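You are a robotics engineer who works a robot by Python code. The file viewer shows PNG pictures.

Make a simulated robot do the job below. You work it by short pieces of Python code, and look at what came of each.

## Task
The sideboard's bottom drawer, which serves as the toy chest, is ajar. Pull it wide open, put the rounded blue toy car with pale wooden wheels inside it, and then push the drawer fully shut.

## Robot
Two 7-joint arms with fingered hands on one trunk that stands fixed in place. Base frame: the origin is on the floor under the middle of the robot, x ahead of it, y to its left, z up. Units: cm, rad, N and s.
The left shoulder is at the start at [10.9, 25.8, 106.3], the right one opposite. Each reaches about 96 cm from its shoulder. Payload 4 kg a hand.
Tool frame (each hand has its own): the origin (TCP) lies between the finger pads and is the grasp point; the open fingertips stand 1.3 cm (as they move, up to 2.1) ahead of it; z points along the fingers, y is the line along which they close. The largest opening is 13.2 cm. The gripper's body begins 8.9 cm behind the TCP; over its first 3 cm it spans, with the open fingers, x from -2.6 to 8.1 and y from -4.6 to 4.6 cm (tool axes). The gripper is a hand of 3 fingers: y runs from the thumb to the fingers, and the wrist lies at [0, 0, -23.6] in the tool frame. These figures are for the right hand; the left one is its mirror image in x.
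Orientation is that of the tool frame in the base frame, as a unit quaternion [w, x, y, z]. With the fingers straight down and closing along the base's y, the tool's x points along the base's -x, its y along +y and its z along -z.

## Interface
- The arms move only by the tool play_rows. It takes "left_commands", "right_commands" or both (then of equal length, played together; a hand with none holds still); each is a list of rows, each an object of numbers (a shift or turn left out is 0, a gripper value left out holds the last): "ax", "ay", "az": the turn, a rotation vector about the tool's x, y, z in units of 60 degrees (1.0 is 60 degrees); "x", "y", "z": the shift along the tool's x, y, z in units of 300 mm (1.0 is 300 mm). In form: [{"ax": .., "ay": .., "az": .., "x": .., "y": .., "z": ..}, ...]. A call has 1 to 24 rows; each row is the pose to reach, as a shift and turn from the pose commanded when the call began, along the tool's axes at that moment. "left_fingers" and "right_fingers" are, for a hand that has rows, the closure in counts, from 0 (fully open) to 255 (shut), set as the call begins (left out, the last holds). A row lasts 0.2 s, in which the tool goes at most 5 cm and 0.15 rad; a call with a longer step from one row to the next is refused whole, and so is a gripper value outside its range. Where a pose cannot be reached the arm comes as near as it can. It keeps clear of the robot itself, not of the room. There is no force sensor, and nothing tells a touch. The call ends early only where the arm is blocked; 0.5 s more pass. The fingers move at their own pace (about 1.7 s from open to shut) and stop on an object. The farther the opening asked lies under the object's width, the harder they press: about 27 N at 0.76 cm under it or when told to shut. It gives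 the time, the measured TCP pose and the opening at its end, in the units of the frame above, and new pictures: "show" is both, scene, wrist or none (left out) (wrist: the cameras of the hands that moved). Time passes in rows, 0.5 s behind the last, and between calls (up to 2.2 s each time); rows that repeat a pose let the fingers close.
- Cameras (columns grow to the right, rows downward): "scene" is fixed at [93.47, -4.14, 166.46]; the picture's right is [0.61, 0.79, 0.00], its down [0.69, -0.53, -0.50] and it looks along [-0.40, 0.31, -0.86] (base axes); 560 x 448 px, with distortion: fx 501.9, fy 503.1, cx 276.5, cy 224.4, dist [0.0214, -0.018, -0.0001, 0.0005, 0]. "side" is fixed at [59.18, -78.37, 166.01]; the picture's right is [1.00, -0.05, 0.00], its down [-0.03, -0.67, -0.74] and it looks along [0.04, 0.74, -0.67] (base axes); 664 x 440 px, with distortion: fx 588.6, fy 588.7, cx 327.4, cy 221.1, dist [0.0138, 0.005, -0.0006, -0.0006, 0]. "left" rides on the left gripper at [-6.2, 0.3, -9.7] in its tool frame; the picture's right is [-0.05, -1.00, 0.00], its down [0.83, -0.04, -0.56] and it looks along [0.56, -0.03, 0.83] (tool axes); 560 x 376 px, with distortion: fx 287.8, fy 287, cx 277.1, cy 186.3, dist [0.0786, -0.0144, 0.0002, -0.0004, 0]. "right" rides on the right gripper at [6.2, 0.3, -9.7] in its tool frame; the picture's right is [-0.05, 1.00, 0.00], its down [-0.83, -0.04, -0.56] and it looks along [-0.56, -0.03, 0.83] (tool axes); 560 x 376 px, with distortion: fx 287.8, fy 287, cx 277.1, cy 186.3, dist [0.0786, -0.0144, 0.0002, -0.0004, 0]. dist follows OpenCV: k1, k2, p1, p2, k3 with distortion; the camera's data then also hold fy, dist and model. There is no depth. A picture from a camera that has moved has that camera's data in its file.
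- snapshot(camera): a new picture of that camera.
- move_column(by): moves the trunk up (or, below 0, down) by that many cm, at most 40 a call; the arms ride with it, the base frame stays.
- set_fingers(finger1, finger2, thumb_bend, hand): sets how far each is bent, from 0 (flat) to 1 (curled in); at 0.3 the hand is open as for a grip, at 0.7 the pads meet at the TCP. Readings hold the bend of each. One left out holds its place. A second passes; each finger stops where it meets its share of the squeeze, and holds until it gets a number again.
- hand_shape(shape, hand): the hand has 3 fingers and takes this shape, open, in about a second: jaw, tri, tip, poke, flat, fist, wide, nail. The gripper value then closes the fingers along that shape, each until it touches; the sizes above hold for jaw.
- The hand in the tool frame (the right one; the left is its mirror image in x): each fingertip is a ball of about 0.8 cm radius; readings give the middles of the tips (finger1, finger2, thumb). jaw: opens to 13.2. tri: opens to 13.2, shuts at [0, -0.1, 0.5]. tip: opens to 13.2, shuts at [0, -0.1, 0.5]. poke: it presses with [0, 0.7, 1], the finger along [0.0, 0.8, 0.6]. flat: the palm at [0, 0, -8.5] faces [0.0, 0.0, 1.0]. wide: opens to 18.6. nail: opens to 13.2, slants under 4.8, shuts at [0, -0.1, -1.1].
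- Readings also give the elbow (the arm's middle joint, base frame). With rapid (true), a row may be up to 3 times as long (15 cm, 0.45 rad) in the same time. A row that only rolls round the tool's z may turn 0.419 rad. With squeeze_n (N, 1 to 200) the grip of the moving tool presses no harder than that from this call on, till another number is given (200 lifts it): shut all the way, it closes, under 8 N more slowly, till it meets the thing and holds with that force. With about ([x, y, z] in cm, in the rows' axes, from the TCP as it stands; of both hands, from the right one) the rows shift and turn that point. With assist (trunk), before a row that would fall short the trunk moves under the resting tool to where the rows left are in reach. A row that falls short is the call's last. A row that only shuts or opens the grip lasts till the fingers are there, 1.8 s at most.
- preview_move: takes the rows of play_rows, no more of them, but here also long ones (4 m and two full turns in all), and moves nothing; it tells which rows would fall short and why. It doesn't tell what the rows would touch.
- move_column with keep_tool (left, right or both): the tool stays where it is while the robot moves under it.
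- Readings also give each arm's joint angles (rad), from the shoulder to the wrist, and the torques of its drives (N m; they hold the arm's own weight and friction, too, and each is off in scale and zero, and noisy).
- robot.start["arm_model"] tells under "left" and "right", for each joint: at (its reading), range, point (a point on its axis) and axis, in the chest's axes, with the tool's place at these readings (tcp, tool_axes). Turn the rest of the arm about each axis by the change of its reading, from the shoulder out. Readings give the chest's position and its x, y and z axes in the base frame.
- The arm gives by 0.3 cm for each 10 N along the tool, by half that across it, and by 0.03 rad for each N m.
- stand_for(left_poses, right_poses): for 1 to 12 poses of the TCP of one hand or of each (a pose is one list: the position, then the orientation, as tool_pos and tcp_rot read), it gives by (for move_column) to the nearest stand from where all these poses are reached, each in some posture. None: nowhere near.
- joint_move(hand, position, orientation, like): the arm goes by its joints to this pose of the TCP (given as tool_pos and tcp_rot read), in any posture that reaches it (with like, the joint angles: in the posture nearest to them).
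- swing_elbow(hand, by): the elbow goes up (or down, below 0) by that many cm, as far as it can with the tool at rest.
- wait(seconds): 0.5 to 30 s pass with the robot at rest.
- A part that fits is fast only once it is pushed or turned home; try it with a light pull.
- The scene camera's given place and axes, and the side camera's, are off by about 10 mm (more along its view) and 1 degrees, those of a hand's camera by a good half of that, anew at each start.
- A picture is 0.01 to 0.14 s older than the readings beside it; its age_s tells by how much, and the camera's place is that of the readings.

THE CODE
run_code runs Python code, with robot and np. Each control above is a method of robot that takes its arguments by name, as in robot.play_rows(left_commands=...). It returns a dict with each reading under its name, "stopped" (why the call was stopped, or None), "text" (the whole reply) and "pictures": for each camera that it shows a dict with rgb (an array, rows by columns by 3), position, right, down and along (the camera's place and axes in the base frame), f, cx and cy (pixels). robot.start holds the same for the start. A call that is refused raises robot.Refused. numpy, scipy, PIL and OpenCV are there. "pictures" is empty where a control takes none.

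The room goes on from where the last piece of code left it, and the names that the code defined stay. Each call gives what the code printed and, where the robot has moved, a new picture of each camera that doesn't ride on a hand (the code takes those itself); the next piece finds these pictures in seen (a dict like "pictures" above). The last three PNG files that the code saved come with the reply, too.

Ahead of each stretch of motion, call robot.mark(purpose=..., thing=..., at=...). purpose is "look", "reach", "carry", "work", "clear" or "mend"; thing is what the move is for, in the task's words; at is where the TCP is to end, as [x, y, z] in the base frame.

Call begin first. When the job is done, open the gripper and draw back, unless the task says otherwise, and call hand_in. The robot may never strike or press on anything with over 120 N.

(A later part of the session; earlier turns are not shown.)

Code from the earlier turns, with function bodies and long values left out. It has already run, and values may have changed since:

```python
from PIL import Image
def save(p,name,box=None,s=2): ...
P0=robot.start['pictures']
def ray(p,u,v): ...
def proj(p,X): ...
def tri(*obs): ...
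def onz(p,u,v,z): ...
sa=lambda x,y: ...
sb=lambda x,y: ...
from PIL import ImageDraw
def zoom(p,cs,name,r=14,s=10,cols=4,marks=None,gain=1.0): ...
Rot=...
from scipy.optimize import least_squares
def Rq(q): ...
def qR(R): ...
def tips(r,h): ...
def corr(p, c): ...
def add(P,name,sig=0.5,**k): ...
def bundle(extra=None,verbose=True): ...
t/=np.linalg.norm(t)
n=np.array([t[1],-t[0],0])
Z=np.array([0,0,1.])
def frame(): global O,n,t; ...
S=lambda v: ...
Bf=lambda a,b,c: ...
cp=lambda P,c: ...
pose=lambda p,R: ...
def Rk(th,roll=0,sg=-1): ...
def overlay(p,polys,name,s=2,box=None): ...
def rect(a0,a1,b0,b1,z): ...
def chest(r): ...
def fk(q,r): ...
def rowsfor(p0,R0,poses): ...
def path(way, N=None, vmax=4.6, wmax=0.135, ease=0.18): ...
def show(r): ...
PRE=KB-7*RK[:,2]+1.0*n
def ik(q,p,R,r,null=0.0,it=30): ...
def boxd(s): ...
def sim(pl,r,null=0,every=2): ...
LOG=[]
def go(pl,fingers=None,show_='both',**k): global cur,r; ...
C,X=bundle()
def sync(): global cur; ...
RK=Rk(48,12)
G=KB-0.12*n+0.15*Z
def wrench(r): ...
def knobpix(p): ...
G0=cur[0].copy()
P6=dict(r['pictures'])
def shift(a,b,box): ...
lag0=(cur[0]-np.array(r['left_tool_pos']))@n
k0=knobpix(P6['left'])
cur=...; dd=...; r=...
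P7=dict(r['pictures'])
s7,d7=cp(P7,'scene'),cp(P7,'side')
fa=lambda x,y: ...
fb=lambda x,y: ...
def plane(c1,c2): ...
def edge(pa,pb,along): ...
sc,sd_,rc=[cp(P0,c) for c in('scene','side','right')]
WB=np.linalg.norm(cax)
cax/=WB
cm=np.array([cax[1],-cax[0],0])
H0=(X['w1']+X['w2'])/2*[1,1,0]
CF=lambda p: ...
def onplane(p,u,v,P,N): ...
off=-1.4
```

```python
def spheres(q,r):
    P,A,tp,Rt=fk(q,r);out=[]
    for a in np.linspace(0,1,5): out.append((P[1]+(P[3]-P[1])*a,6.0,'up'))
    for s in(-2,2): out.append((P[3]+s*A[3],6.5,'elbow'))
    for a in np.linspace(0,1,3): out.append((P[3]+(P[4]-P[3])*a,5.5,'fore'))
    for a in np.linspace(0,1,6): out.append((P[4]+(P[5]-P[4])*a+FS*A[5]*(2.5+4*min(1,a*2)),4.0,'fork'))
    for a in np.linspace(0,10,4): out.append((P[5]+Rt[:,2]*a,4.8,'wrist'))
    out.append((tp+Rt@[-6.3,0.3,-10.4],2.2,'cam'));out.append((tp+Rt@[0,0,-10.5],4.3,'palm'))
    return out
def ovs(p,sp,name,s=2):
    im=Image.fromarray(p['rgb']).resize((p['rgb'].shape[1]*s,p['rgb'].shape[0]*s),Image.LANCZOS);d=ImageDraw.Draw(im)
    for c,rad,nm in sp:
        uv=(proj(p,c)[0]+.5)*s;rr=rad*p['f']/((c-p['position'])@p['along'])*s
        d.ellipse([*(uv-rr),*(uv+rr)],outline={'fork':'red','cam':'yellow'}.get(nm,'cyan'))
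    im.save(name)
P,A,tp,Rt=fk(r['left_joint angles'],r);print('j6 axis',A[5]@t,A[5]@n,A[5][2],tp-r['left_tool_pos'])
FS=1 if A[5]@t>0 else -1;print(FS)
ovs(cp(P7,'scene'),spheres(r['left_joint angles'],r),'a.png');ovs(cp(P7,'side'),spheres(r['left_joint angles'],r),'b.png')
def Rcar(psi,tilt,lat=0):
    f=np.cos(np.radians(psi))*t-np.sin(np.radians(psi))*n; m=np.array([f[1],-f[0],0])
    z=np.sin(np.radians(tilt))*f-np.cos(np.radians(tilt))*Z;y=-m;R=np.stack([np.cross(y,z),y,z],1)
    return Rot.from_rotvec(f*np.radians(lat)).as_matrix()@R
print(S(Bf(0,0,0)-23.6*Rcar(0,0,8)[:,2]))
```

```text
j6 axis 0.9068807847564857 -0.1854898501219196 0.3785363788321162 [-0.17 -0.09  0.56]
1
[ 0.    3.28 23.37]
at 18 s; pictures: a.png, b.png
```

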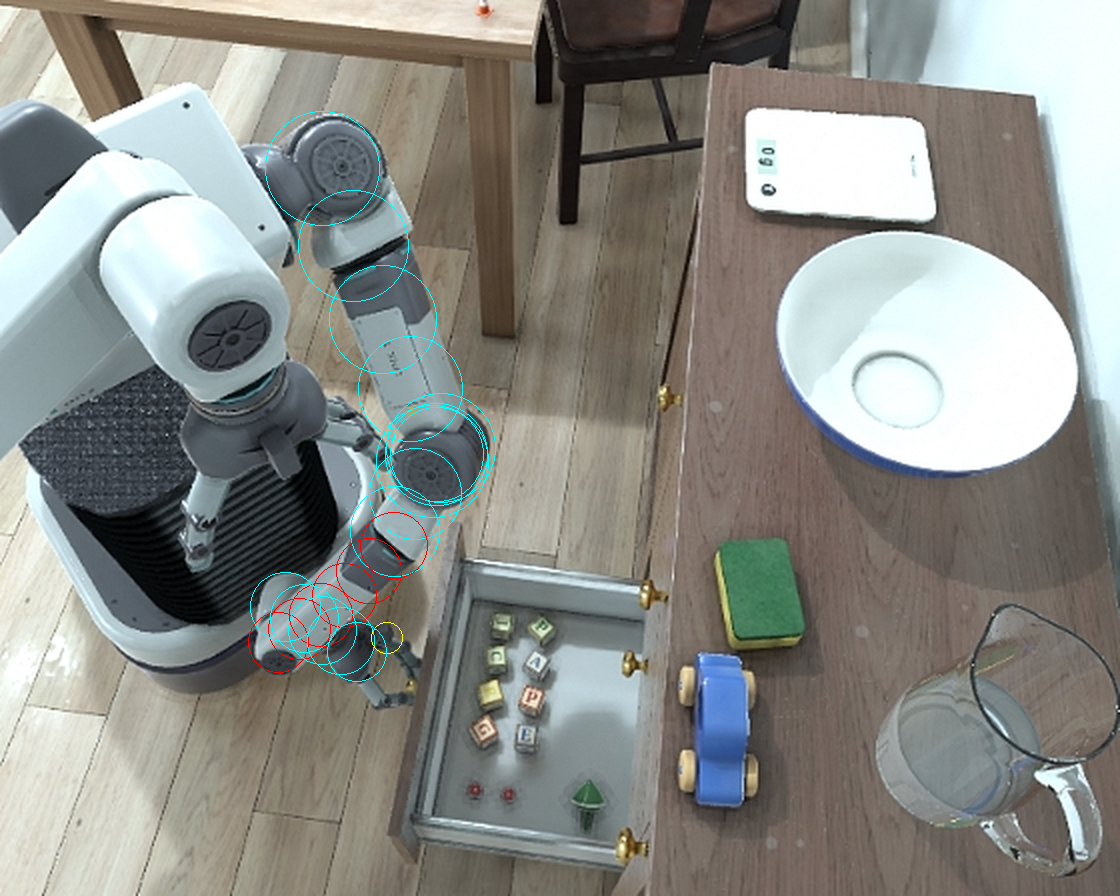

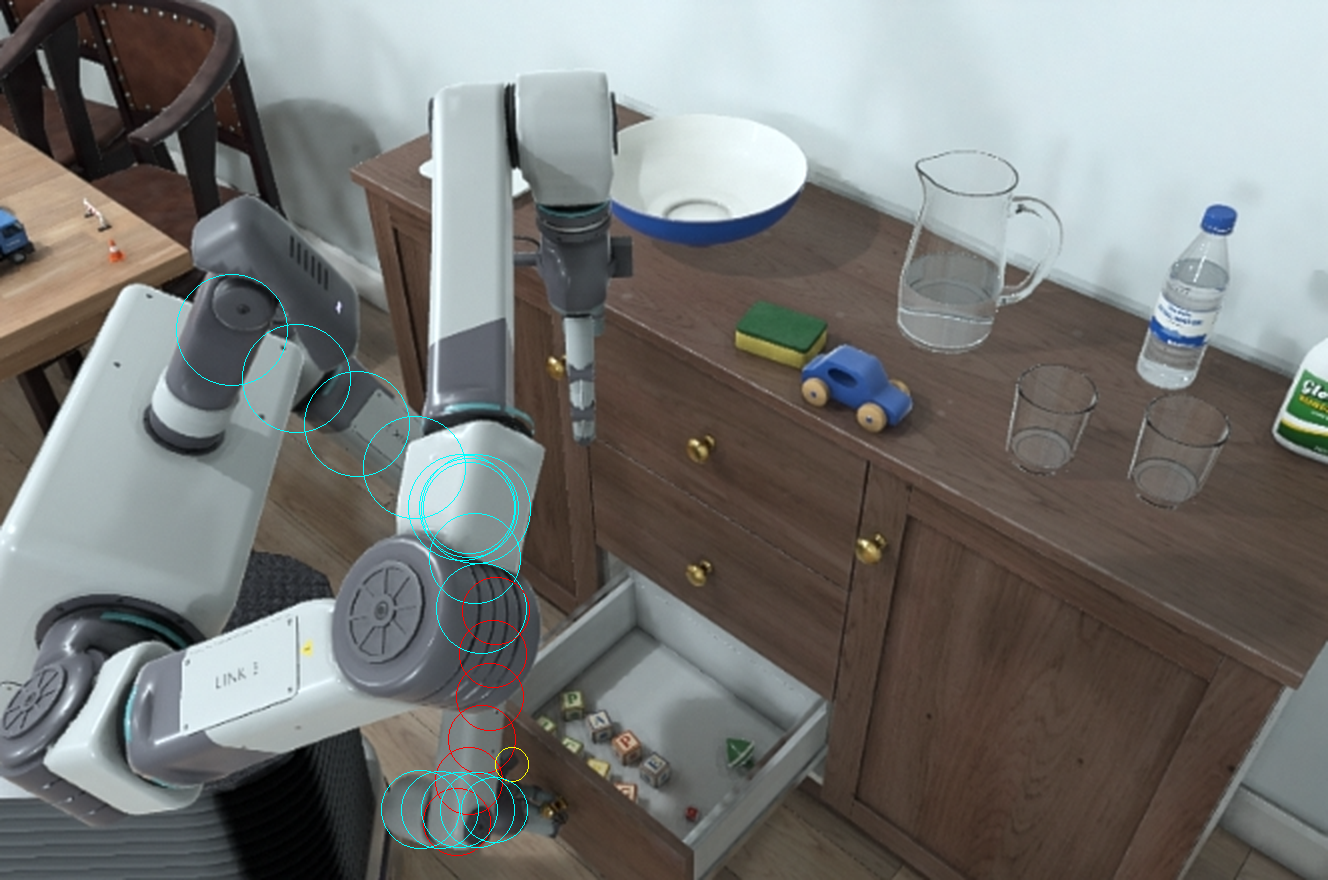

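```python
DOPEN=30.7
def bx(s,lo,hi): 
    d=np.maximum(np.maximum(np.array(lo)-s,s-np.array(hi)),0);return np.linalg.norm(d)
def cyl(s,c,rad,z0,z1): return np.hypot(max(0,np.hypot(s[0]-c[0],s[1]-c[1])-rad),max(0,z0-s[2],s[2]-z1))
def seg(p,a,b):
    a,b=np.array(a,float),np.array(b,float);u=np.clip((p-a)@(b-a)/((b-a)@(b-a)),0,1);return np.linalg.norm(p-a-u*(b-a))
def obst(p,d):
    s=S(p);rp=np.array(r['right_tool_pos'])
    o={'cab':bx(s,[-68,-43,31 if d>1 else 0],[68,-2.5,80]),'top':bx(s,[-70,-43,77.5],[70,-1.3,80.1]),'door':bx(s,[-68,-43,0],[-22.8,-2.5,80]),
    'knob':min(np.linalg.norm(s-k)-1.7 for k in np.array([[0,0,42.7],[0,0,66.3],[-25.9,0,66.1],[25.9,0,66.1]])),
    'front':bx(s,[-22.7,d-4.3,7.6],[22.7,d-2.5,30.7]),'wall':min(bx(s,[-20.5,d-38,8],[-18.6,d-4,22]),bx(s,[18.6,d-38,8],[20.5,d-4,22])),
    'blocks':bx(s,[-16.5,d-20.2,10],[6,d-8,14.6]),
    'bowl':cyl(s,[-21,-22.5],14.5,80,90.5),'pitcher':cyl(s,[18,-25.5],7.5,80,102),'sponge':bx(s,[-.5,-13.5,80],[10.3,-5.3,83.2]),'glass':cyl(s,[38,-12],4.2,80,91),
    'rhand':min(seg(p,rp+[0,7.4,0],rp+[0,3,10])-1.8,seg(p,rp+[0,-7.4,0],rp+[0,-3,10])-1.5,seg(p,rp+[0,0,12],rp+[0,0,24])-5,seg(p,rp+[-6.3,0,10],rp+[0,0,10])-2.2,seg(p,rp+[-6.5,0,24],np.array(r['right_elbow']))-5)}
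    k=min(o,key=o.get);return o[k],k
def sim(pl,q=None,null=0.03,d=DOPEN,half=3.9,car=None,every=2):
    q=np.array(r['left_joint angles']) if q is None else q
    for i,(p,R) in enumerate(pl):
        q,e=ik(q,p,R,r,null);sp=spheres(q,r)
        fs=[]
        for y,z,rad in[(half,.5,.85),(half+1.3,-1.2,1.3),(half*.6+3,-4,1.6),(3.6,-7,1.6)]:
            fs+=[(p+R@[x,sy*y,z],rad,'finger') for x,sy in((1.2,1),(-1.2,1),(0,-1))]
        if car is not None: fs+=[(p+R@c,rad,'car') for c,rad in car]
        f=lambda L:min((round(float(obst(c,d)[0]-rad),1),nm,obst(c,d)[1]) for c,rad,nm in L)
        if i%every==0 or i==len(pl)-1: print(i,S(p).round(0),f(sp),f(fs),'q',q,'e %.2f'%e)
    return q
CARC=H0-3.15*cm          # car's middle on the floor plan
PSI0=3.5
RC=Rcar(PSI0,28,3)
GC=CARC+0.05*cax+83.55*Z
PREC=GC-8*RC[:,2]
print(S(GC),S(PREC))
KO=Bf(-0.06,30.7,19.4)
way=[(KO,RK),(KO-5*RK[:,2],RK),(Bf(-1,31,39),Rot.from_rotvec(Z*np.radians(-12)).as_matrix()@Rk(58,12)),(Bf(2,15,62),Rcar(45,24)),(Bf(9,8,86),Rcar(14,27,3)),(Bf(12.5,1.5,92),Rcar(6,28,3)),(PREC,RC)]
pl=path(way,ease=.12);print(len(pl))
qc=sim(pl)
qc=sim(path([(PREC,RC),(GC,RC)],N=3),qc,every=1)
```

```text
[18.13 -6.06 83.55] [14.4  -5.46 90.6 ]
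24
0 [-0. 31. 20.] (3.4, 'cam', 'front') (1.2, 'finger', 'front') q [ 1.33 -0.01 -2.24  1.19 -2.82  1.44  1.3 ] e 0.00
2 [-1. 34. 25.] (7.8, 'cam', 'front') (3.6, 'finger', 'front') q [ 1.41  0.03 -2.22  1.43 -2.79  1.58  1.31] e 0.00
4 [-1. 32. 34.] (10.7, 'elbow', 'top') (2.7, 'finger', 'front') q [ 1.64  0.2  -2.2   1.84 -2.74  1.57  1.24] e 0.00
6 [-1. 30. 42.] (4.7, 'elbow', 'top') (8.9, 'finger', 'front') q [ 1.88  0.39 -2.17  2.12 -2.64  1.48  1.06] e 0.00
8 [-0. 25. 49.] (4.8, 'elbow', 'top') (16.3, 'finger', 'front') q [ 2.13  0.6  -2.16  2.24 -2.44  1.29  0.72] e 0.00
10 [ 1. 19. 56.] (9.4, 'elbow', 'bowl') (14.8, 'finger', 'knob') q [ 2.38  0.79 -2.19  2.23 -2.17  1.12  0.23] e 0.00
12 [ 2. 15. 63.] (11.2, 'fore', 'bowl') (7.6, 'finger', 'knob') q [ 2.57  0.91 -2.19  2.17 -1.9   1.08 -0.27] e 0.00
14 [ 4. 12. 71.] (7.9, 'wrist', 'rhand') (7.3, 'finger', 'knob') q [ 2.67  0.99 -2.09  2.1  -1.69  1.13 -0.67] e 0.00
16 [ 6. 11. 79.] (5.5, 'wrist', 'rhand') (5.7, 'finger', 'top') q [ 2.7   1.   -1.97  1.97 -1.51  1.19 -1.02] e 0.00
18 [ 9.  7. 87.] (7.8, 'wrist', 'rhand') (7.0, 'finger', 'top') q [ 2.69  0.96 -1.85  1.75 -1.36  1.26 -1.36] e 0.00
20 [13.  1. 92.] (13.8, 'fore', 'bowl') (7.7, 'finger', 'sponge') q [ 2.63  0.86 -1.77  1.44 -1.26  1.32 -1.68] e 0.00
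22 [14. -5. 91.] (11.2, 'fore', 'bowl') (6.7, 'finger', 'sponge') q [ 2.54  0.79 -1.74  1.2  -1.24  1.33 -1.89] e 0.00
23 [14. -5. 91.] (10.7, 'fore', 'bowl') (6.4, 'finger', 'sponge') q [ 2.52  0.78 -1.72  1.17 -1.24  1.33 -1.92] e 0.00
0 [16. -6. 88.] (9.5, 'fore', 'bowl') (5.3, 'finger', 'sponge') q [ 2.48  0.77 -1.72  1.16 -1.26  1.3  -1.92] e 0.00
1 [17. -6. 86.] (7.6, 'palm', 'sponge') (3.9, 'finger', 'top') q [ 2.43  0.75 -1.72  1.15 -1.27  1.25 -1.92] e 0.00
2 [18. -6. 84.] (5.7, 'palm', 'sponge') (1.8, 'finger', 'top') q [ 2.39  0.72 -1.71  1.13 -1.29  1.22 -1.92] e 0.00
at 18 s; pictures: none, as the robot has not moved
```

```python
way=[(KO,RK),(KO-5*RK[:,2],RK),(Bf(4,32,38),Rot.from_rotvec(Z*np.radians(-14)).as_matrix()@Rk(56,12)),(Bf(10,17,56),Rcar(45,26)),(Bf(9.5,8.5,78),Rcar(18,29,2)),(Bf(12.5,2,91),Rcar(6,28,3)),(PREC,RC)]
pl=path(way,ease=.12);print(len(pl))
for nu in (0.12,0.03):
    qc=sim(pl,null=nu);print()
qc=sim(path([(PREC,RC),(GC,RC)],N=3),qc,every=3)
carS=[(RC.T@(CARC+c*cax+m*cm+z*Z-GC),rad) for c,m,z,rad in [(3.6,2,81.8,1.8),(3.6,-2,81.8,1.8),(-3.6,2,81.8,1.8),(-3.6,-2,81.8,1.8),(4.8,0,82.4,2.2),(-4.8,0,82.5,2.2)]]
for psi in (20,):
    RP=Rot.from_rotvec(Z*np.radians(psi-PSI0)).as_matrix()@RC
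    GP=Bf(-5,3.6,13.9)
    way2=[(GC,RC),(GC+3.5*Z+0.5*n,RC),(Bf(15,4,87.5),RC),(Bf(11,10,76),Rcar(12,28,3)),(Bf(4,12,50),RP),(Bf(-3,8.5,28),RP),(GP+4*Z+.4*n,RP)]
    pl2=path(way2,ease=.12);print(len(pl2))
    qq=sim(pl2,qc,half=2.8,car=carS);qq=sim(path([way2[-1],(GP,RP)],N=2),qq,car=carS,every=1)
```

```text
23
0 [-0. 32. 20.] (3.5, 'cam', 'front') (1.2, 'finger', 'front') q [ 1.32  0.01 -2.21  1.2  -2.85  1.45  1.28] e 0.00
2 [-0. 34. 26.] (8.1, 'cam', 'front') (3.6, 'finger', 'front') q [ 1.37  0.08 -2.14  1.46 -2.87  1.61  1.25] e 0.00
4 [ 3. 33. 34.] (10.3, 'elbow', 'knob') (3.1, 'finger', 'front') q [ 1.55  0.24 -2.05  1.79 -2.83  1.59  1.06] e 0.00
6 [ 6. 30. 42.] (5.8, 'elbow', 'top') (8.9, 'finger', 'front') q [ 1.71  0.4  -1.94  1.98 -2.69  1.5   0.76] e 0.00
8 [ 8. 24. 48.] (2.8, 'elbow', 'top') (15.7, 'finger', 'front') q [ 1.85  0.57 -1.83  2.   -2.47  1.35  0.33] e 0.00
10 [10. 18. 55.] (2.4, 'elbow', 'top') (14.2, 'finger', 'knob') q [ 1.96  0.72 -1.74  1.97 -2.24  1.27 -0.14] e 0.00
12 [10. 14. 63.] (3.5, 'elbow', 'top') (8.7, 'finger', 'knob') q [ 2.04  0.86 -1.61  1.99 -2.06  1.27 -0.52] e 0.00
14 [10. 11. 71.] (4.6, 'elbow', 'top') (6.7, 'finger', 'top') q [ 2.07  0.97 -1.45  1.98 -1.88  1.29 -0.88] e 0.00
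16 [10.  8. 80.] (5.5, 'elbow', 'top') (3.0, 'finger', 'top') q [ 2.1   1.   -1.29  1.86 -1.71  1.37 -1.22] e 0.00
18 [11.  5. 88.] (7.0, 'elbow', 'top') (6.4, 'finger', 'sponge') q [ 2.16  0.91 -1.18  1.64 -1.61  1.52 -1.47] e 0.00
20 [14. -2. 91.] (6.7, 'fore', 'bowl') (6.4, 'finger', 'sponge') q [ 2.19  0.79 -1.15  1.31 -1.6   1.56 -1.77] e 0.00
22 [14. -5. 91.] (5.8, 'fore', 'bowl') (6.4, 'finger', 'sponge') q [ 2.19  0.74 -1.14  1.16 -1.61  1.56 -1.89] e 0.00

0 [-0. 32. 20.] (3.5, 'cam', 'front') (1.2, 'finger', 'front') q [ 1.33 -0.01 -2.24  1.2  -2.82  1.44  1.3 ] e 0.00
2 [-0. 34. 26.] (8.1, 'cam', 'front') (3.6, 'finger', 'front') q [ 1.42  0.03 -2.21  1.44 -2.79  1.59  1.31] e 0.00
4 [ 3. 33. 34.] (11.4, 'palm', 'front') (3.1, 'finger', 'front') q [ 1.65  0.15 -2.17  1.77 -2.72  1.55  1.17] e 0.00
6 [ 6. 30. 42.] (6.3, 'elbow', 'top') (8.9, 'finger', 'front') q [ 1.87  0.29 -2.1   1.96 -2.58  1.43  0.92] e 0.00
8 [ 8. 24. 48.] (5.2, 'elbow', 'top') (15.7, 'finger', 'front') q [ 2.09  0.46 -2.07  1.99 -2.36  1.22  0.5 ] e 0.00
10 [10. 18. 55.] (8.1, 'elbow', 'top') (14.2, 'finger', 'knob') q [ 2.27  0.6  -2.08  1.95 -2.11  1.08  0.02] e 0.00
12 [10. 14. 63.] (9.7, 'elbow', 'bowl') (8.7, 'finger', 'knob') q [ 2.42  0.77 -2.04  1.98 -1.92  1.05 -0.4 ] e 0.00
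14 [10. 11. 71.] (7.3, 'wrist', 'rhand') (6.7, 'finger', 'top') q [ 2.51  0.93 -1.96  1.97 -1.73  1.06 -0.82] e 0.00
16 [10.  8. 80.] (7.4, 'wrist', 'rhand') (3.0, 'finger', 'top') q [ 2.56  1.   -1.85  1.86 -1.52  1.14 -1.21] e 0.00
18 [11.  5. 88.] (10.4, 'wrist', 'rhand') (6.4, 'finger', 'sponge') q [ 2.59  0.94 -1.74  1.64 -1.36  1.28 -1.49] e 0.00
20 [14. -2. 91.] (11.4, 'fore', 'bowl') (6.4, 'finger', 'sponge') q [ 2.53  0.83 -1.68  1.32 -1.29  1.34 -1.8 ] e 0.00
22 [14. -5. 91.] (10.1, 'fore', 'bowl') (6.4, 'finger', 'sponge') q [ 2.48  0.79 -1.66  1.17 -1.28  1.36 -1.91] e 0.00

0 [16. -6. 88.] (8.9, 'fore', 'bowl') (5.3, 'finger', 'sponge') q [ 2.44  0.77 -1.65  1.16 -1.3   1.32 -1.91] e 0.00
2 [18. -6. 84.] (5.7, 'palm', 'sponge') (1.8, 'finger', 'top') q [ 2.35  0.73 -1.65  1.13 -1.33  1.24 -1.92] e 0.00
23
0 [18. -6. 85.] (6.7, 'fore', 'bowl') (0.8, 'car', 'sponge') q [ 2.36  0.72 -1.64  1.11 -1.33  1.27 -1.92] e 0.00
2 [17. -2. 87.] (8.9, 'fore', 'bowl') (2.5, 'car', 'sponge') q [ 2.41  0.76 -1.61  1.27 -1.36  1.31 -1.79] e 0.00
4 [14.  6. 86.] (9.6, 'wrist', 'rhand') (4.9, 'car', 'top') q [ 2.43  0.87 -1.59  1.59 -1.42  1.3  -1.55] e 0.00
6 [12.  9. 79.] (6.0, 'wrist', 'rhand') (5.4, 'finger', 'top') q [ 2.36  0.95 -1.63  1.82 -1.58  1.21 -1.29] e 0.00
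8 [ 9. 11. 70.] (7.0, 'elbow', 'top') (6.9, 'finger', 'top') q [ 2.24  1.01 -1.69  1.96 -1.76  1.12 -1.11] e 0.00
10 [ 7. 12. 62.] (4.8, 'elbow', 'top') (5.5, 'finger', 'knob') q [ 2.11  1.04 -1.74  2.02 -1.96  1.02 -0.96] e 0.00
12 [ 5. 12. 53.] (2.2, 'fore', 'top') (8.2, 'finger', 'knob') q [ 1.96  1.04 -1.79  2.01 -2.17  0.93 -0.84] e 0.00
14 [ 2. 12. 45.] (1.2, 'fork', 'top') (6.0, 'finger', 'knob') q [ 1.8   1.03 -1.82  1.93 -2.34  0.8  -0.78] e 0.00
16 [-0. 11. 37.] (2.0, 'elbow', 'top') (4.0, 'finger', 'knob') q [ 1.65  1.   -1.84  1.79 -2.48  0.65 -0.74] e 0.00
18 [-3.  9. 29.] (-0.9, 'fork', 'knob') (5.7, 'finger', 'cab') q [ 1.5   0.93 -1.83  1.57 -2.57  0.49 -0.73] e 0.00
20 [-4.  6. 21.] (-0.8, 'fork', 'knob') (3.2, 'car', 'blocks') q [ 1.41  0.79 -1.86  1.23 -2.53  0.27 -0.77] e 0.00
22 [-5.  4. 18.] (-0.3, 'fork', 'knob') (1.9, 'car', 'blocks') q [ 1.41  0.69 -1.95  1.04 -2.42  0.15 -0.81] e 0.00
0 [-5.  4. 16.] (0.9, 'fork', 'cab') (1.3, 'finger', 'blocks') q [ 1.39  0.62 -2.01  0.92 -2.37  0.08 -0.81] e 0.00
1 [-5.  4. 14.] (1.3, 'fork', 'cab') (0.5, 'finger', 'blocks') q [ 1.39  0.53 -2.12  0.78 -2.32  0.   -0.76] e 0.00
at 18 s; pictures: none, as the robot has not moved
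```

```python
RC=Rcar(PSI0,38,2)
GC=CARC+0.45*cax+83.7*Z
PREC=GC-8*RC[:,2]
RzZ=lambda a:Rot.from_rotvec(Z*np.radians(a)).as_matrix()
way=[(KO,RK),(KO-5*RK[:,2],RK),(Bf(4,34,38),RzZ(-14)@Rk(54,12)),(Bf(11,26,57),Rcar(48,36)),(Bf(10.5,12,76),Rcar(24,38,1)),(Bf(12,3,90),Rcar(8,38,2)),(PREC,RC)]
pl=path(way,ease=.12);print(len(pl))
carS=[(RC.T@(CARC+c*cax+m*cm+z*Z-GC),rad) for c,m,z,rad in [(3.6,2,81.8,1.8),(3.6,-2,81.8,1.8),(-3.6,2,81.8,1.8),(-3.6,-2,81.8,1.8),(4.8,0,82.4,2.2),(-4.8,0,82.5,2.2)]]
psi=42
RP=RzZ(psi-PSI0)@RC
GP=Bf(-3,2.4,14.1)
way2=[(GC,RC),(GC+3.5*Z+0.5*n,RC),(Bf(15,4,87.5),RC),(Bf(11,12,76),Rcar(22,38,2)),(Bf(9,22,54),RP),(Bf(0,12,29),RP),(GP+4*Z+1*n,RP)]
pl2=path(way2,ease=.12);print(len(pl2))
for nu in (0.12,0.02):
    qc=sim(pl,null=nu,every=3)
    qc=sim(path([(PREC,RC),(GC,RC)],N=3),qc,every=3,null=nu);print('carry')
    qq=sim(pl2,qc,half=2.8,car=carS,null=nu);qq=sim(path([way2[-1],(GP,RP)],N=2),qq,car=carS,every=2,null=nu);print()
```

```text
23
24
0 [-0. 32. 20.] (3.5, 'cam', 'front') (1.2, 'finger', 'front') q [ 1.32  0.01 -2.21  1.2  -2.85  1.45  1.28] e 0.00
3 [ 1. 34. 30.] (10.0, 'palm', 'front') (3.4, 'finger', 'front') q [ 1.45  0.15 -2.1   1.64 -2.86  1.63  1.17] e 0.00
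6 [ 6. 33. 43.] (8.3, 'elbow', 'top') (10.2, 'finger', 'front') q [ 1.67  0.28 -1.95  1.97 -2.74  1.64  0.83] e 0.00
9 [11. 28. 54.] (4.2, 'elbow', 'top') (21.2, 'finger', 'front') q [ 1.91  0.44 -1.79  2.08 -2.5   1.55  0.3 ] e 0.00
12 [11. 20. 65.] (4.0, 'elbow', 'top') (14.9, 'finger', 'knob') q [ 2.07  0.76 -1.61  2.18 -2.26  1.38 -0.22] e 0.00
15 [11. 12. 76.] (5.2, 'elbow', 'top') (7.2, 'finger', 'top') q [ 2.09  1.03 -1.38  2.07 -1.94  1.22 -0.85] e 0.00
18 [11.  6. 88.] (6.1, 'elbow', 'top') (6.9, 'finger', 'top') q [ 2.11  1.   -1.15  1.78 -1.64  1.34 -1.38] e 0.00
21 [13. -5. 90.] (3.5, 'fork', 'bowl') (5.4, 'finger', 'sponge') q [ 2.07  0.89 -1.07  1.36 -1.55  1.38 -1.85] e 0.00
22 [14. -6. 90.] (3.1, 'fork', 'bowl') (5.4, 'finger', 'sponge') q [ 2.07  0.87 -1.06  1.31 -1.56  1.38 -1.88] e 0.00
0 [15. -6. 88.] (2.1, 'fork', 'bowl') (4.7, 'finger', 'sponge') q [ 2.04  0.84 -1.06  1.3  -1.58  1.35 -1.89] e 0.00
2 [19. -6. 84.] (0.3, 'fork', 'bowl') (1.8, 'finger', 'top') q [ 1.98  0.77 -1.08  1.23 -1.62  1.27 -1.91] e 0.00
carry
0 [19. -6. 85.] (0.7, 'fork', 'bowl') (0.8, 'car', 'sponge') q [ 2.    0.77 -1.08  1.22 -1.62  1.29 -1.9 ] e 0.00
2 [17. -2. 87.] (2.7, 'fork', 'bowl') (2.3, 'car', 'sponge') q [ 2.02  0.81 -1.06  1.38 -1.62  1.34 -1.78] e 0.00
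4 [14.  6. 86.] (4.0, 'elbow', 'top') (5.1, 'car', 'top') q [ 1.98  0.92 -1.04  1.72 -1.67  1.34 -1.51] e 0.00
6 [12. 11. 79.] (2.8, 'elbow', 'top') (6.7, 'finger', 'top') q [ 1.88  0.98 -1.08  2.   -1.91  1.32 -1.09] e 0.00
8 [10. 15. 71.] (1.8, 'elbow', 'top') (11.6, 'finger', 'top') q [ 1.77  0.93 -1.15  2.16 -2.19  1.38 -0.72] e 0.00
10 [10. 19. 63.] (1.6, 'elbow', 'top') (14.5, 'finger', 'knob') q [ 1.64  0.81 -1.26  2.22 -2.47  1.5  -0.42] e 0.00
12 [ 9. 22. 55.] (3.0, 'elbow', 'top') (18.3, 'finger', 'knob') q [ 1.5   0.73 -1.37  2.18 -2.71  1.51 -0.26] e 0.00
14 [ 7. 21. 46.] (2.8, 'elbow', 'top') (11.9, 'car', 'front') q [ 1.54  0.76 -1.61  2.08 -2.83  1.32 -0.11] e 0.00
16 [ 4. 17. 38.] (2.2, 'elbow', 'top') (5.8, 'car', 'front') q [ 1.87  0.63 -2.17  1.94 -2.86  1.09  0.3 ] e 0.00
18 [ 1. 13. 31.] (4.4, 'elbow', 'top') (7.1, 'finger', 'front') q [ 1.97  0.36 -2.54  1.73 -2.86  0.92  0.67] e 0.04
20 [-2.  8. 24.] (5.1, 'elbow', 'top') (5.4, 'car', 'blocks') q [ 1.82  0.36 -2.54  1.44 -2.86  0.73  0.62] e 0.11
22 [-3.  4. 19.] (3.2, 'fore', 'knob') (1.4, 'car', 'blocks') q [ 1.54  0.55 -2.13  1.15 -2.86  0.49  0.17] e 0.13
23 [-3.  3. 18.] (4.8, 'cam', 'cab') (1.5, 'car', 'blocks') q [ 0.56  0.44 -0.38  1.11 -2.87  0.36 -1.33] e 0.00
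0 [-3.  3. 16.] (4.8, 'cam', 'cab') (1.6, 'car', 'blocks') q [ 0.62  0.43 -0.44  0.98 -2.84  0.29 -1.32] e 0.00
1 [-3.  2. 14.] (4.2, 'palm', 'blocks') (1.8, 'finger', 'blocks') q [ 0.7   0.41 -0.52  0.83 -2.79  0.2  -1.33] e 0.00

0 [-0. 32. 20.] (3.5, 'cam', 'front') (1.2, 'finger', 'front') q [ 1.33 -0.01 -2.25  1.2  -2.81  1.44  1.3 ] e 0.00
3 [ 1. 34. 30.] (10.0, 'palm', 'front') (3.4, 'finger', 'front') q [ 1.54  0.07 -2.2   1.62 -2.75  1.6   1.27] e 0.00
6 [ 6. 33. 43.] (9.1, 'elbow', 'top') (10.2, 'finger', 'front') q [ 1.84  0.16 -2.11  1.94 -2.6   1.56  0.99] e 0.00
9 [11. 28. 54.] (8.2, 'elbow', 'top') (21.2, 'finger', 'front') q [ 2.16  0.32 -2.01  2.05 -2.35  1.4   0.49] e 0.00
12 [11. 20. 65.] (6.9, 'fork', 'rhand') (14.9, 'finger', 'knob') q [ 2.43  0.66 -1.97  2.16 -2.14  1.18 -0.04] e 0.00
15 [11. 12. 76.] (6.0, 'wrist', 'rhand') (7.2, 'finger', 'top') q [ 2.59  0.99 -1.94  2.07 -1.8   0.99 -0.76] e 0.00
18 [11.  6. 88.] (9.4, 'wrist', 'rhand') (6.9, 'finger', 'top') q [ 2.63  1.03 -1.8   1.78 -1.41  1.08 -1.39] e 0.00
21 [13. -5. 90.] (8.9, 'fore', 'bowl') (5.4, 'finger', 'sponge') q [ 2.5   0.94 -1.72  1.37 -1.21  1.14 -1.89] e 0.00
22 [14. -6. 90.] (8.5, 'fore', 'bowl') (5.4, 'finger', 'sponge') q [ 2.48  0.93 -1.7   1.33 -1.21  1.14 -1.93] e 0.00
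0 [15. -6. 88.] (7.2, 'fork', 'bowl') (4.7, 'finger', 'sponge') q [ 2.44  0.9  -1.7   1.31 -1.22  1.11 -1.93] e 0.00
2 [19. -6. 84.] (4.4, 'fork', 'bowl') (1.8, 'finger', 'top') q [ 2.35  0.83 -1.7   1.24 -1.24  1.03 -1.94] e 0.00
carry
0 [19. -6. 85.] (5.0, 'fork', 'bowl') (0.8, 'car', 'sponge') q [ 2.36  0.82 -1.69  1.23 -1.24  1.05 -1.94] e 0.00
2 [17. -2. 87.] (7.7, 'fork', 'bowl') (2.3, 'car', 'sponge') q [ 2.42  0.87 -1.67  1.39 -1.29  1.09 -1.81] e 0.00
4 [14.  6. 86.] (9.8, 'wrist', 'rhand') (5.1, 'car', 'top') q [ 2.47  0.99 -1.67  1.72 -1.41  1.08 -1.52] e 0.00
6 [12. 11. 79.] (5.7, 'wrist', 'rhand') (6.7, 'finger', 'top') q [ 2.46  1.02 -1.75  1.99 -1.72  1.04 -1.01] e 0.00
8 [10. 15. 71.] (6.3, 'fork', 'rhand') (11.6, 'finger', 'top') q [ 2.38  0.93 -1.8   2.14 -2.03  1.12 -0.52] e 0.00
10 [10. 19. 63.] (6.9, 'elbow', 'top') (14.5, 'finger', 'knob') q [ 2.23  0.75 -1.84  2.19 -2.29  1.27 -0.11] e 0.00
12 [ 9. 22. 55.] (3.6, 'elbow', 'top') (18.3, 'finger', 'knob') q [ 2.05  0.62 -1.91  2.15 -2.5   1.34  0.11] e 0.00
14 [ 7. 21. 46.] (2.2, 'elbow', 'top') (11.9, 'car', 'front') q [ 1.91  0.63 -2.    2.06 -2.71  1.25  0.17] e 0.00
16 [ 4. 17. 38.] (2.7, 'elbow', 'top') (5.8, 'car', 'front') q [ 1.96  0.55 -2.28  1.93 -2.83  1.08  0.41] e 0.00
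18 [ 1. 13. 31.] (2.7, 'elbow', 'top') (7.1, 'finger', 'front') q [ 1.85  0.57 -2.28  1.72 -2.83  0.91  0.34] e 0.08
20 [-2.  8. 24.] (3.3, 'elbow', 'top') (5.4, 'car', 'blocks') q [ 1.78  0.56 -2.28  1.52 -2.83  0.74  0.3 ] e 0.18
22 [-3.  4. 19.] (2.9, 'fore', 'knob') (1.4, 'car', 'blocks') q [ 1.51  0.58 -2.07  1.13 -2.83  0.47  0.08] e 0.14
23 [-3.  3. 18.] (4.8, 'cam', 'cab') (1.5, 'car', 'blocks') q [ 0.54  0.41 -0.33  1.11 -2.84  0.36 -1.4 ] e 0.00
0 [-3.  3. 16.] (4.8, 'cam', 'cab') (1.6, 'car', 'blocks') q [ 0.6   0.4  -0.38  0.98 -2.81  0.28 -1.42] e 0.00
1 [-3.  2. 14.] (4.2, 'palm', 'blocks') (1.8, 'finger', 'blocks') q [ 0.68  0.39 -0.47  0.82 -2.74  0.19 -1.43] e 0.00
at 18 s; pictures: none, as the robot has not moved
```

```python
def swiv(q):
    P,A,tp,Rt=fk(q,r);a=P[5]-P[1];a/=np.linalg.norm(a);u=Z-(Z@a)*a;u/=np.linalg.norm(u);l=np.cross(u,a);e=P[3]-P[1]
    return np.degrees(np.arctan2(e@l,e@u))   # 0 = up, + = to the left
print('swivel seen',[round(swiv(x['left_joint angles'])) for x in LOG])
def iks(q,p,R,sw):
    f=lambda q:np.r_[(fk(q,r)[2]-p)/10,Rot.from_matrix(R@fk(q,r)[3].T).as_rotvec()*3,(swiv(q)-sw)/60]
    s=least_squares(f,q,max_nfev=40);return s.x,s.cost
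def clear(q): return min((round(float(obst(c,DOPEN)[0]-rad),1),nm,obst(c,DOPEN)[1]) for c,rad,nm in spheres(q,r))
for tilt in (30,36):
  for psi in (30,50,70,90):
    for nm,p in (('end',Bf(-2,2.4,14.1)),('mid',Bf(1,13,32))):
        R=Rcar(psi,tilt,2);out=[]
        for sw in (10,30,50):
            q,c=iks(np.array([1.5,0.4,-2.2,1.1,-2.8,.6,0.5]),p,R,sw);out.append(f"j3 {q[2]:.2f} j5 {q[4]:.2f} j6 {q[5]:.2f} {clear(q)[0]} {clear(q)[1]}")
        print(tilt,psi,nm,' | '.join(out))
```

```text
swivel seen [63, 55, 55, 80, 81, 84, 86, 89, 91, 92, 89]
30 30 end j3 -2.63 j5 -3.30 j6 0.29 4.6 cam | j3 -2.28 j5 -3.05 j6 0.20 4.6 cam | j3 -1.95 j5 -2.54 j6 0.11 2.3 fork
30 30 mid j3 -2.86 j5 -2.95 j6 0.66 9.2 cam | j3 -2.65 j5 -2.86 j6 0.66 5.6 elbow | j3 -2.38 j5 -2.79 j6 0.68 2.2 elbow
30 50 end j3 -2.70 j5 -2.72 j6 0.35 4.5 cam | j3 -2.38 j5 -2.72 j6 0.37 4.5 cam | j3 -2.02 j5 -2.75 j6 0.39 4.5 cam
30 50 mid j3 -2.88 j5 -2.60 j6 0.69 8.6 elbow | j3 -2.67 j5 -2.60 j6 0.78 7.4 elbow | j3 -2.41 j5 -2.65 j6 0.87 3.3 elbow
30 70 end j3 -2.85 j5 -2.10 j6 0.38 4.5 cam | j3 -2.47 j5 -2.34 j6 0.48 4.5 cam | j3 -2.10 j5 -2.54 j6 0.55 4.1 fork
30 70 mid j3 -2.92 j5 -2.19 j6 0.65 6.8 elbow | j3 -2.69 j5 -2.29 j6 0.82 9.0 cam | j3 -2.43 j5 -2.42 j6 0.98 4.8 elbow
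30 90 end j3 -3.13 j5 -1.32 j6 0.44 3.9 fork | j3 -2.60 j5 -1.85 j6 0.56 3.6 fork | j3 -2.13 j5 -2.26 j6 0.66 3.3 fork
30 90 mid j3 -2.98 j5 -1.73 j6 0.61 6.4 elbow | j3 -2.72 j5 -1.96 j6 0.84 8.9 palm | j3 -2.44 j5 -2.17 j6 1.04 6.3 elbow
36 30 end j3 -2.62 j5 -3.51 j6 0.44 5.0 palm | j3 -2.28 j5 -3.49 j6 0.35 5.0 palm | j3 -1.89 j5 -3.35 j6 0.24 5.0 palm
36 30 mid j3 -2.87 j5 -3.07 j6 0.81 9.6 elbow | j3 -2.65 j5 -3.05 j6 0.79 4.9 elbow | j3 -2.38 j5 -3.01 j6 0.76 2.1 elbow
36 50 end j3 -2.68 j5 -2.96 j6 0.50 4.3 palm | j3 -2.36 j5 -3.03 j6 0.50 4.3 palm | j3 -2.00 j5 -3.08 j6 0.48 4.3 palm
36 50 mid j3 -2.88 j5 -2.68 j6 0.84 8.7 palm | j3 -2.67 j5 -2.74 j6 0.92 7.2 elbow | j3 -2.42 j5 -2.81 j6 0.98 3.4 elbow
36 70 end j3 -2.80 j5 -2.37 j6 0.52 4.0 palm | j3 -2.44 j5 -2.59 j6 0.59 4.0 palm | j3 -2.08 j5 -2.79 j6 0.64 4.0 palm
36 70 mid j3 -2.92 j5 -2.26 j6 0.79 7.4 elbow | j3 -2.69 j5 -2.39 j6 0.95 8.0 palm | j3 -2.44 j5 -2.53 j6 1.09 5.4 elbow
36 90 end j3 -3.06 j5 -1.59 j6 0.54 3.9 palm | j3 -2.53 j5 -2.09 j6 0.65 3.9 palm | j3 -2.08 j5 -2.48 j6 0.74 3.9 palm
36 90 mid j3 -2.98 j5 -1.78 j6 0.73 7.2 elbow | j3 -2.72 j5 -2.02 j6 0.95 7.9 palm | j3 -2.45 j5 -2.24 j6 1.14 7.3 elbow
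at 18 s; pictures: none, as the robot has not moved
```

```python
q0=np.array([2.965,1.122,-2.143,1.463,-1.196,2.016,-1.274])
c0=(np.array([59.12,42.4,90.53]),Rq([-0.098,0,0.995,0]))
pld=path([c0,(Bf(-11,10,88),RzZ(-30)@Rk(85,0)),(Bf(0,15,62),Rk(66,8)),(PRE,RK)],ease=.12)
for nu in (0,0.01,0.02,0.04,0.08):
    q=q0
    for p,R in pld: q,_=ik(q,p,R,r,nu,it=8)
    a=swiv(q)
    for p,R in path([(PRE,RK),(G,RK)],N=5): q,_=ik(q,p,R,r,nu,it=8)
    b=swiv(q)
    for p,R in path([(G,RK),(G+17.3*n,RK)],N=13): q,_=ik(q,p,R,r,nu,it=8)
    print(nu,round(a),round(b),round(swiv(q)),q)
RC=Rcar(PSI0,31,2)
GC=CARC+0.2*cax+83.65*Z
PREC=GC-8*RC[:,2]
way=[(KO,RK),(KO-5*RK[:,2],RK),(Bf(4,34,38),RzZ(-10)@Rk(54,12)),(Bf(10,26,57),Rcar(58,33)),(Bf(10,11.5,75),Rcar(30,31,1)),(Bf(12,3,90),Rcar(9,31,2)),(PREC,RC)]
pl=path(way,ease=.12);print(len(pl))
for nu in (0.0,0.04):
    qc=sim(pl,null=nu,every=2);print(swiv(qc))
print(robot.preview_move(left_commands=rowsfor(*cur,pl))['text'])
```

```text
0 51 43 68 [ 1.47  0.05 -2.37  1.17 -2.72  1.26  1.33]
0.01 56 50 78 [ 1.4   0.13 -2.21  1.19 -2.85  1.29  1.23]
0.02 62 56 80 [ 1.38  0.15 -2.18  1.19 -2.87  1.3   1.22]
0.04 67 59 80 [ 1.38  0.15 -2.18  1.19 -2.87  1.3   1.21]
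0.08 68 59 80 [ 1.38  0.15 -2.18  1.19 -2.87  1.3   1.22]
23
0 [-0. 32. 20.] (3.5, 'cam', 'front') (1.2, 'finger', 'front') q [ 1.34 -0.02 -2.25  1.2  -2.81  1.44  1.31] e 0.00
2 [-0. 34. 26.] (8.2, 'cam', 'front') (3.7, 'finger', 'front') q [ 1.43  0.01 -2.24  1.43 -2.76  1.58  1.33] e 0.00
4 [ 3. 34. 34.] (12.4, 'palm', 'front') (4.3, 'finger', 'front') q [ 1.65  0.08 -2.19  1.73 -2.67  1.59  1.24] e 0.00
6 [ 6. 33. 43.] (9.6, 'elbow', 'top') (10.4, 'finger', 'front') q [ 1.85  0.14 -2.1   1.91 -2.53  1.58  1.07] e 0.00
8 [ 9. 30. 50.] (7.9, 'elbow', 'top') (17.5, 'finger', 'front') q [ 2.06  0.23 -2.02  1.99 -2.34  1.5   0.77] e 0.00
10 [10. 25. 58.] (8.9, 'fork', 'rhand') (20.8, 'finger', 'knob') q [ 2.26  0.39 -1.97  2.05 -2.16  1.4   0.42] e 0.00
12 [10. 20. 65.] (6.0, 'fork', 'rhand') (14.2, 'finger', 'knob') q [ 2.43  0.63 -1.96  2.09 -2.02  1.26  0.01] e 0.00
14 [10. 14. 72.] (5.1, 'wrist', 'rhand') (9.8, 'finger', 'top') q [ 2.54  0.85 -1.95  2.04 -1.82  1.13 -0.49] e 0.00
16 [10.  9. 80.] (5.0, 'wrist', 'rhand') (4.5, 'finger', 'top') q [ 2.62  0.96 -1.89  1.91 -1.58  1.12 -0.97] e 0.00
18 [11.  6. 88.] (9.4, 'wrist', 'rhand') (6.8, 'finger', 'top') q [ 2.65  0.95 -1.81  1.7  -1.37  1.21 -1.38] e 0.00
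20 [13. -2. 90.] (11.4, 'fore', 'bowl') (5.7, 'finger', 'sponge') q [ 2.58  0.88 -1.77  1.37 -1.23  1.25 -1.79] e 0.00
22 [14. -6. 91.] (10.4, 'fore', 'bowl') (6.2, 'finger', 'sponge') q [ 2.54  0.82 -1.77  1.21 -1.19  1.26 -1.93] e 0.00
87.3850695247377
0 [-0. 32. 20.] (3.5, 'cam', 'front') (1.2, 'finger', 'front') q [ 1.33 -0.01 -2.24  1.2  -2.82  1.44  1.3 ] e 0.00
2 [-0. 34. 26.] (8.2, 'cam', 'front') (3.7, 'finger', 'front') q [ 1.41  0.03 -2.2   1.44 -2.8   1.59  1.3 ] e 0.00
4 [ 3. 34. 34.] (12.4, 'palm', 'front') (4.3, 'finger', 'front') q [ 1.6   0.13 -2.14  1.74 -2.73  1.62  1.19] e 0.00
6 [ 6. 33. 43.] (9.2, 'elbow', 'top') (10.4, 'finger', 'front') q [ 1.78  0.19 -2.03  1.92 -2.59  1.62  1.  ] e 0.00
8 [ 9. 30. 50.] (6.4, 'elbow', 'top') (17.5, 'finger', 'front') q [ 1.96  0.29 -1.94  2.   -2.41  1.57  0.69] e 0.00
10 [10. 25. 58.] (6.7, 'elbow', 'top') (20.8, 'finger', 'knob') q [ 2.14  0.45 -1.86  2.06 -2.23  1.49  0.35] e 0.00
12 [10. 20. 65.] (6.8, 'fork', 'rhand') (14.2, 'finger', 'knob') q [ 2.27  0.68 -1.8   2.1  -2.09  1.37 -0.06] e 0.00
14 [10. 14. 72.] (5.1, 'wrist', 'rhand') (9.8, 'finger', 'top') q [ 2.34  0.9  -1.72  2.05 -1.9   1.24 -0.53] e 0.00
16 [10.  9. 80.] (5.0, 'wrist', 'rhand') (4.5, 'finger', 'top') q [ 2.38  0.99 -1.62  1.91 -1.68  1.24 -0.98] e 0.00
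18 [11.  6. 88.] (9.4, 'wrist', 'rhand') (6.8, 'finger', 'top') q [ 2.41  0.96 -1.5   1.7  -1.5   1.33 -1.36] e 0.00
20 [13. -2. 90.] (8.4, 'fore', 'bowl') (5.7, 'finger', 'sponge') q [ 2.36  0.88 -1.45  1.36 -1.41  1.37 -1.76] e 0.00
22 [14. -6. 91.] (7.3, 'fore', 'bowl') (6.2, 'finger', 'sponge') q [ 2.33  0.82 -1.42  1.2  -1.4   1.39 -1.9 ] e 0.00
99.39362034881407
every row is in reach
left fingertips at the last pose, as now bent (base frame): [[84.4, 24.5, 90.6], [83.5, 26.7, 89.7], [81.3, 22.8, 90.2]]
at 18 s; pictures: scene, side
```

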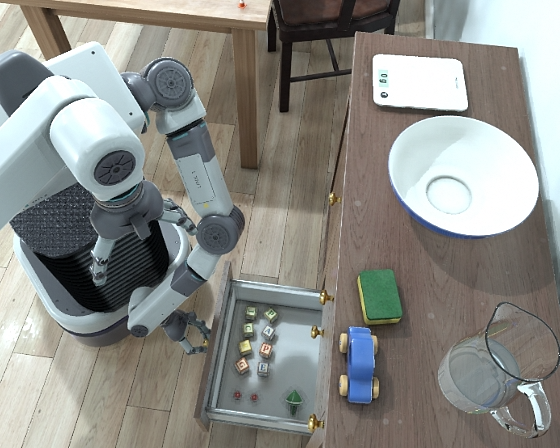

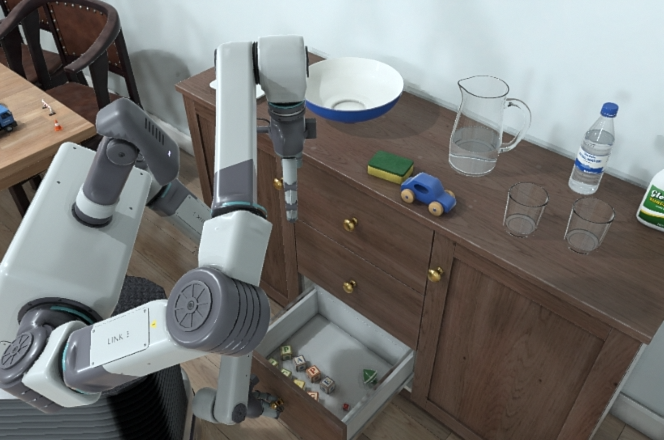

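```python
robot.mark(purpose='clear',thing="the bottom drawer's knob",at=[float(a) for a in KO])
go([(cur[0]-1.65*n,RK)],show_='none')
go([cur],fingers=125,show_='wrist');P8=dict(r['pictures']);save(P8['left'],'a.png')
assert r['left_opening']>5.5 and not r['stopped']
sync();way[0]=cur
pl=path(way,ease=.12);print(len(pl))
robot.mark(purpose='reach',thing='the blue toy car',at=[float(a) for a in GC])
go(pl,fingers=105,show_='both');P9=dict(r['pictures']);print(swiv(r['left_joint angles']))
def carlines(H=None,ca=None):
    H=CARC if H is None else H;ca=cax if ca is None else ca;m=np.array([ca[1],-ca[0],0])
    prof=[(-6.1,81.3),(-6.1,83.2),(-4.8,84),(-3.1,86.35),(1.1,86.35),(2.85,83.9),(5.4,83.3),(6.2,82.3),(5.9,81.3),(-6.1,81.3)]
    L=[([H+c*ca+s*1.9*m+z*Z for c,z in prof],'yellow') for s in(-1,1)]
    L+=[([H+(c+1.7*np.cos(a))*ca+s*2.9*m+(81.8+1.7*np.sin(a))*Z for a in np.linspace(0,6.284,14)],'red') for c in(-3.6,3.6) for s in(-1,1)]
    return L
overlay(cp(P9,'left'),carlines(),'b.png')
```

```text
stopped None t 19.0
TCP [46.89  8.78 19.44] S [-0.04 30.73 19.44] open 2.28 bend [0.67, 0.61, 0.62]
q [1.342, -0.014, -2.257, 1.19, -2.808, 1.438, 1.304] 
tau [7.61, -6.92, 5.61, 8.33, 0.59, -2.1, 0.01] 
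elbow [40.41, 23.18, 65.87] [-14.81  25.15  65.87] chest [14.79, -0.18, 92.76] [0.8557, -0.0005, -0.5174] [-0.1, 46.1]
tips [[-1.21, 1.12, 0.59], [1.22, 2.27, 0.4], [-0.04, -2.09, 0.33]]
err [0.32 0.29 0.11] [ 0.59 -0.2  -0.18]
stopped None t 21.4
TCP [46.67  8.52 19.15] S [-0.01 31.07 19.15] open 6.69 bend [0.5, 0.49, 0.49]
q [1.332, -0.021, -2.253, 1.176, -2.81, 1.433, 1.309] 
tau [10.43, -2.89, 4.11, 5.86, 0.18, 0.61, -0.28] 
elbow [40.18, 22.72, 65.52] [-14.64  25.64  65.52] chest [14.91, 0.08, 92.77] [0.8555, 0.0001, -0.5179] [-0.1, 46.1]
tips [[-1.14, 4.22, 0.51], [1.22, 4.13, 0.54], [-0.03, -4.32, 0.32]]
err [ 0.1   0.03 -0.18] [ 0.19 -0.12  0.31]
23
stopped None t 27.0
TCP [82.6  24.54 90.53] S [14.02 -5.68 90.53] open 7.56 bend [0.47, 0.47, 0.48]
q [2.524, 0.838, -1.716, 1.229, -1.216, 1.29, -1.913] 
tau [19.55, -1.83, 9.76, 0.62, 0.94, -0.35, -0.21] 
elbow [40.76, 49.1, 100.74] [-32.91   6.6  100.74] chest [14.82, 0.15, 92.7] [0.8557, -0.0007, -0.5174] [-0.1, 46.1]
tips [[-1.24, 4.64, 0.44], [1.18, 4.6, 0.56], [-0.06, -4.8, 0.4]]
err [-0.04  0.19  0.03] [-0.4   0.09 -0.23]
89.40610060350619
at 27 s; pictures: scene, side, a.png, b.png
```

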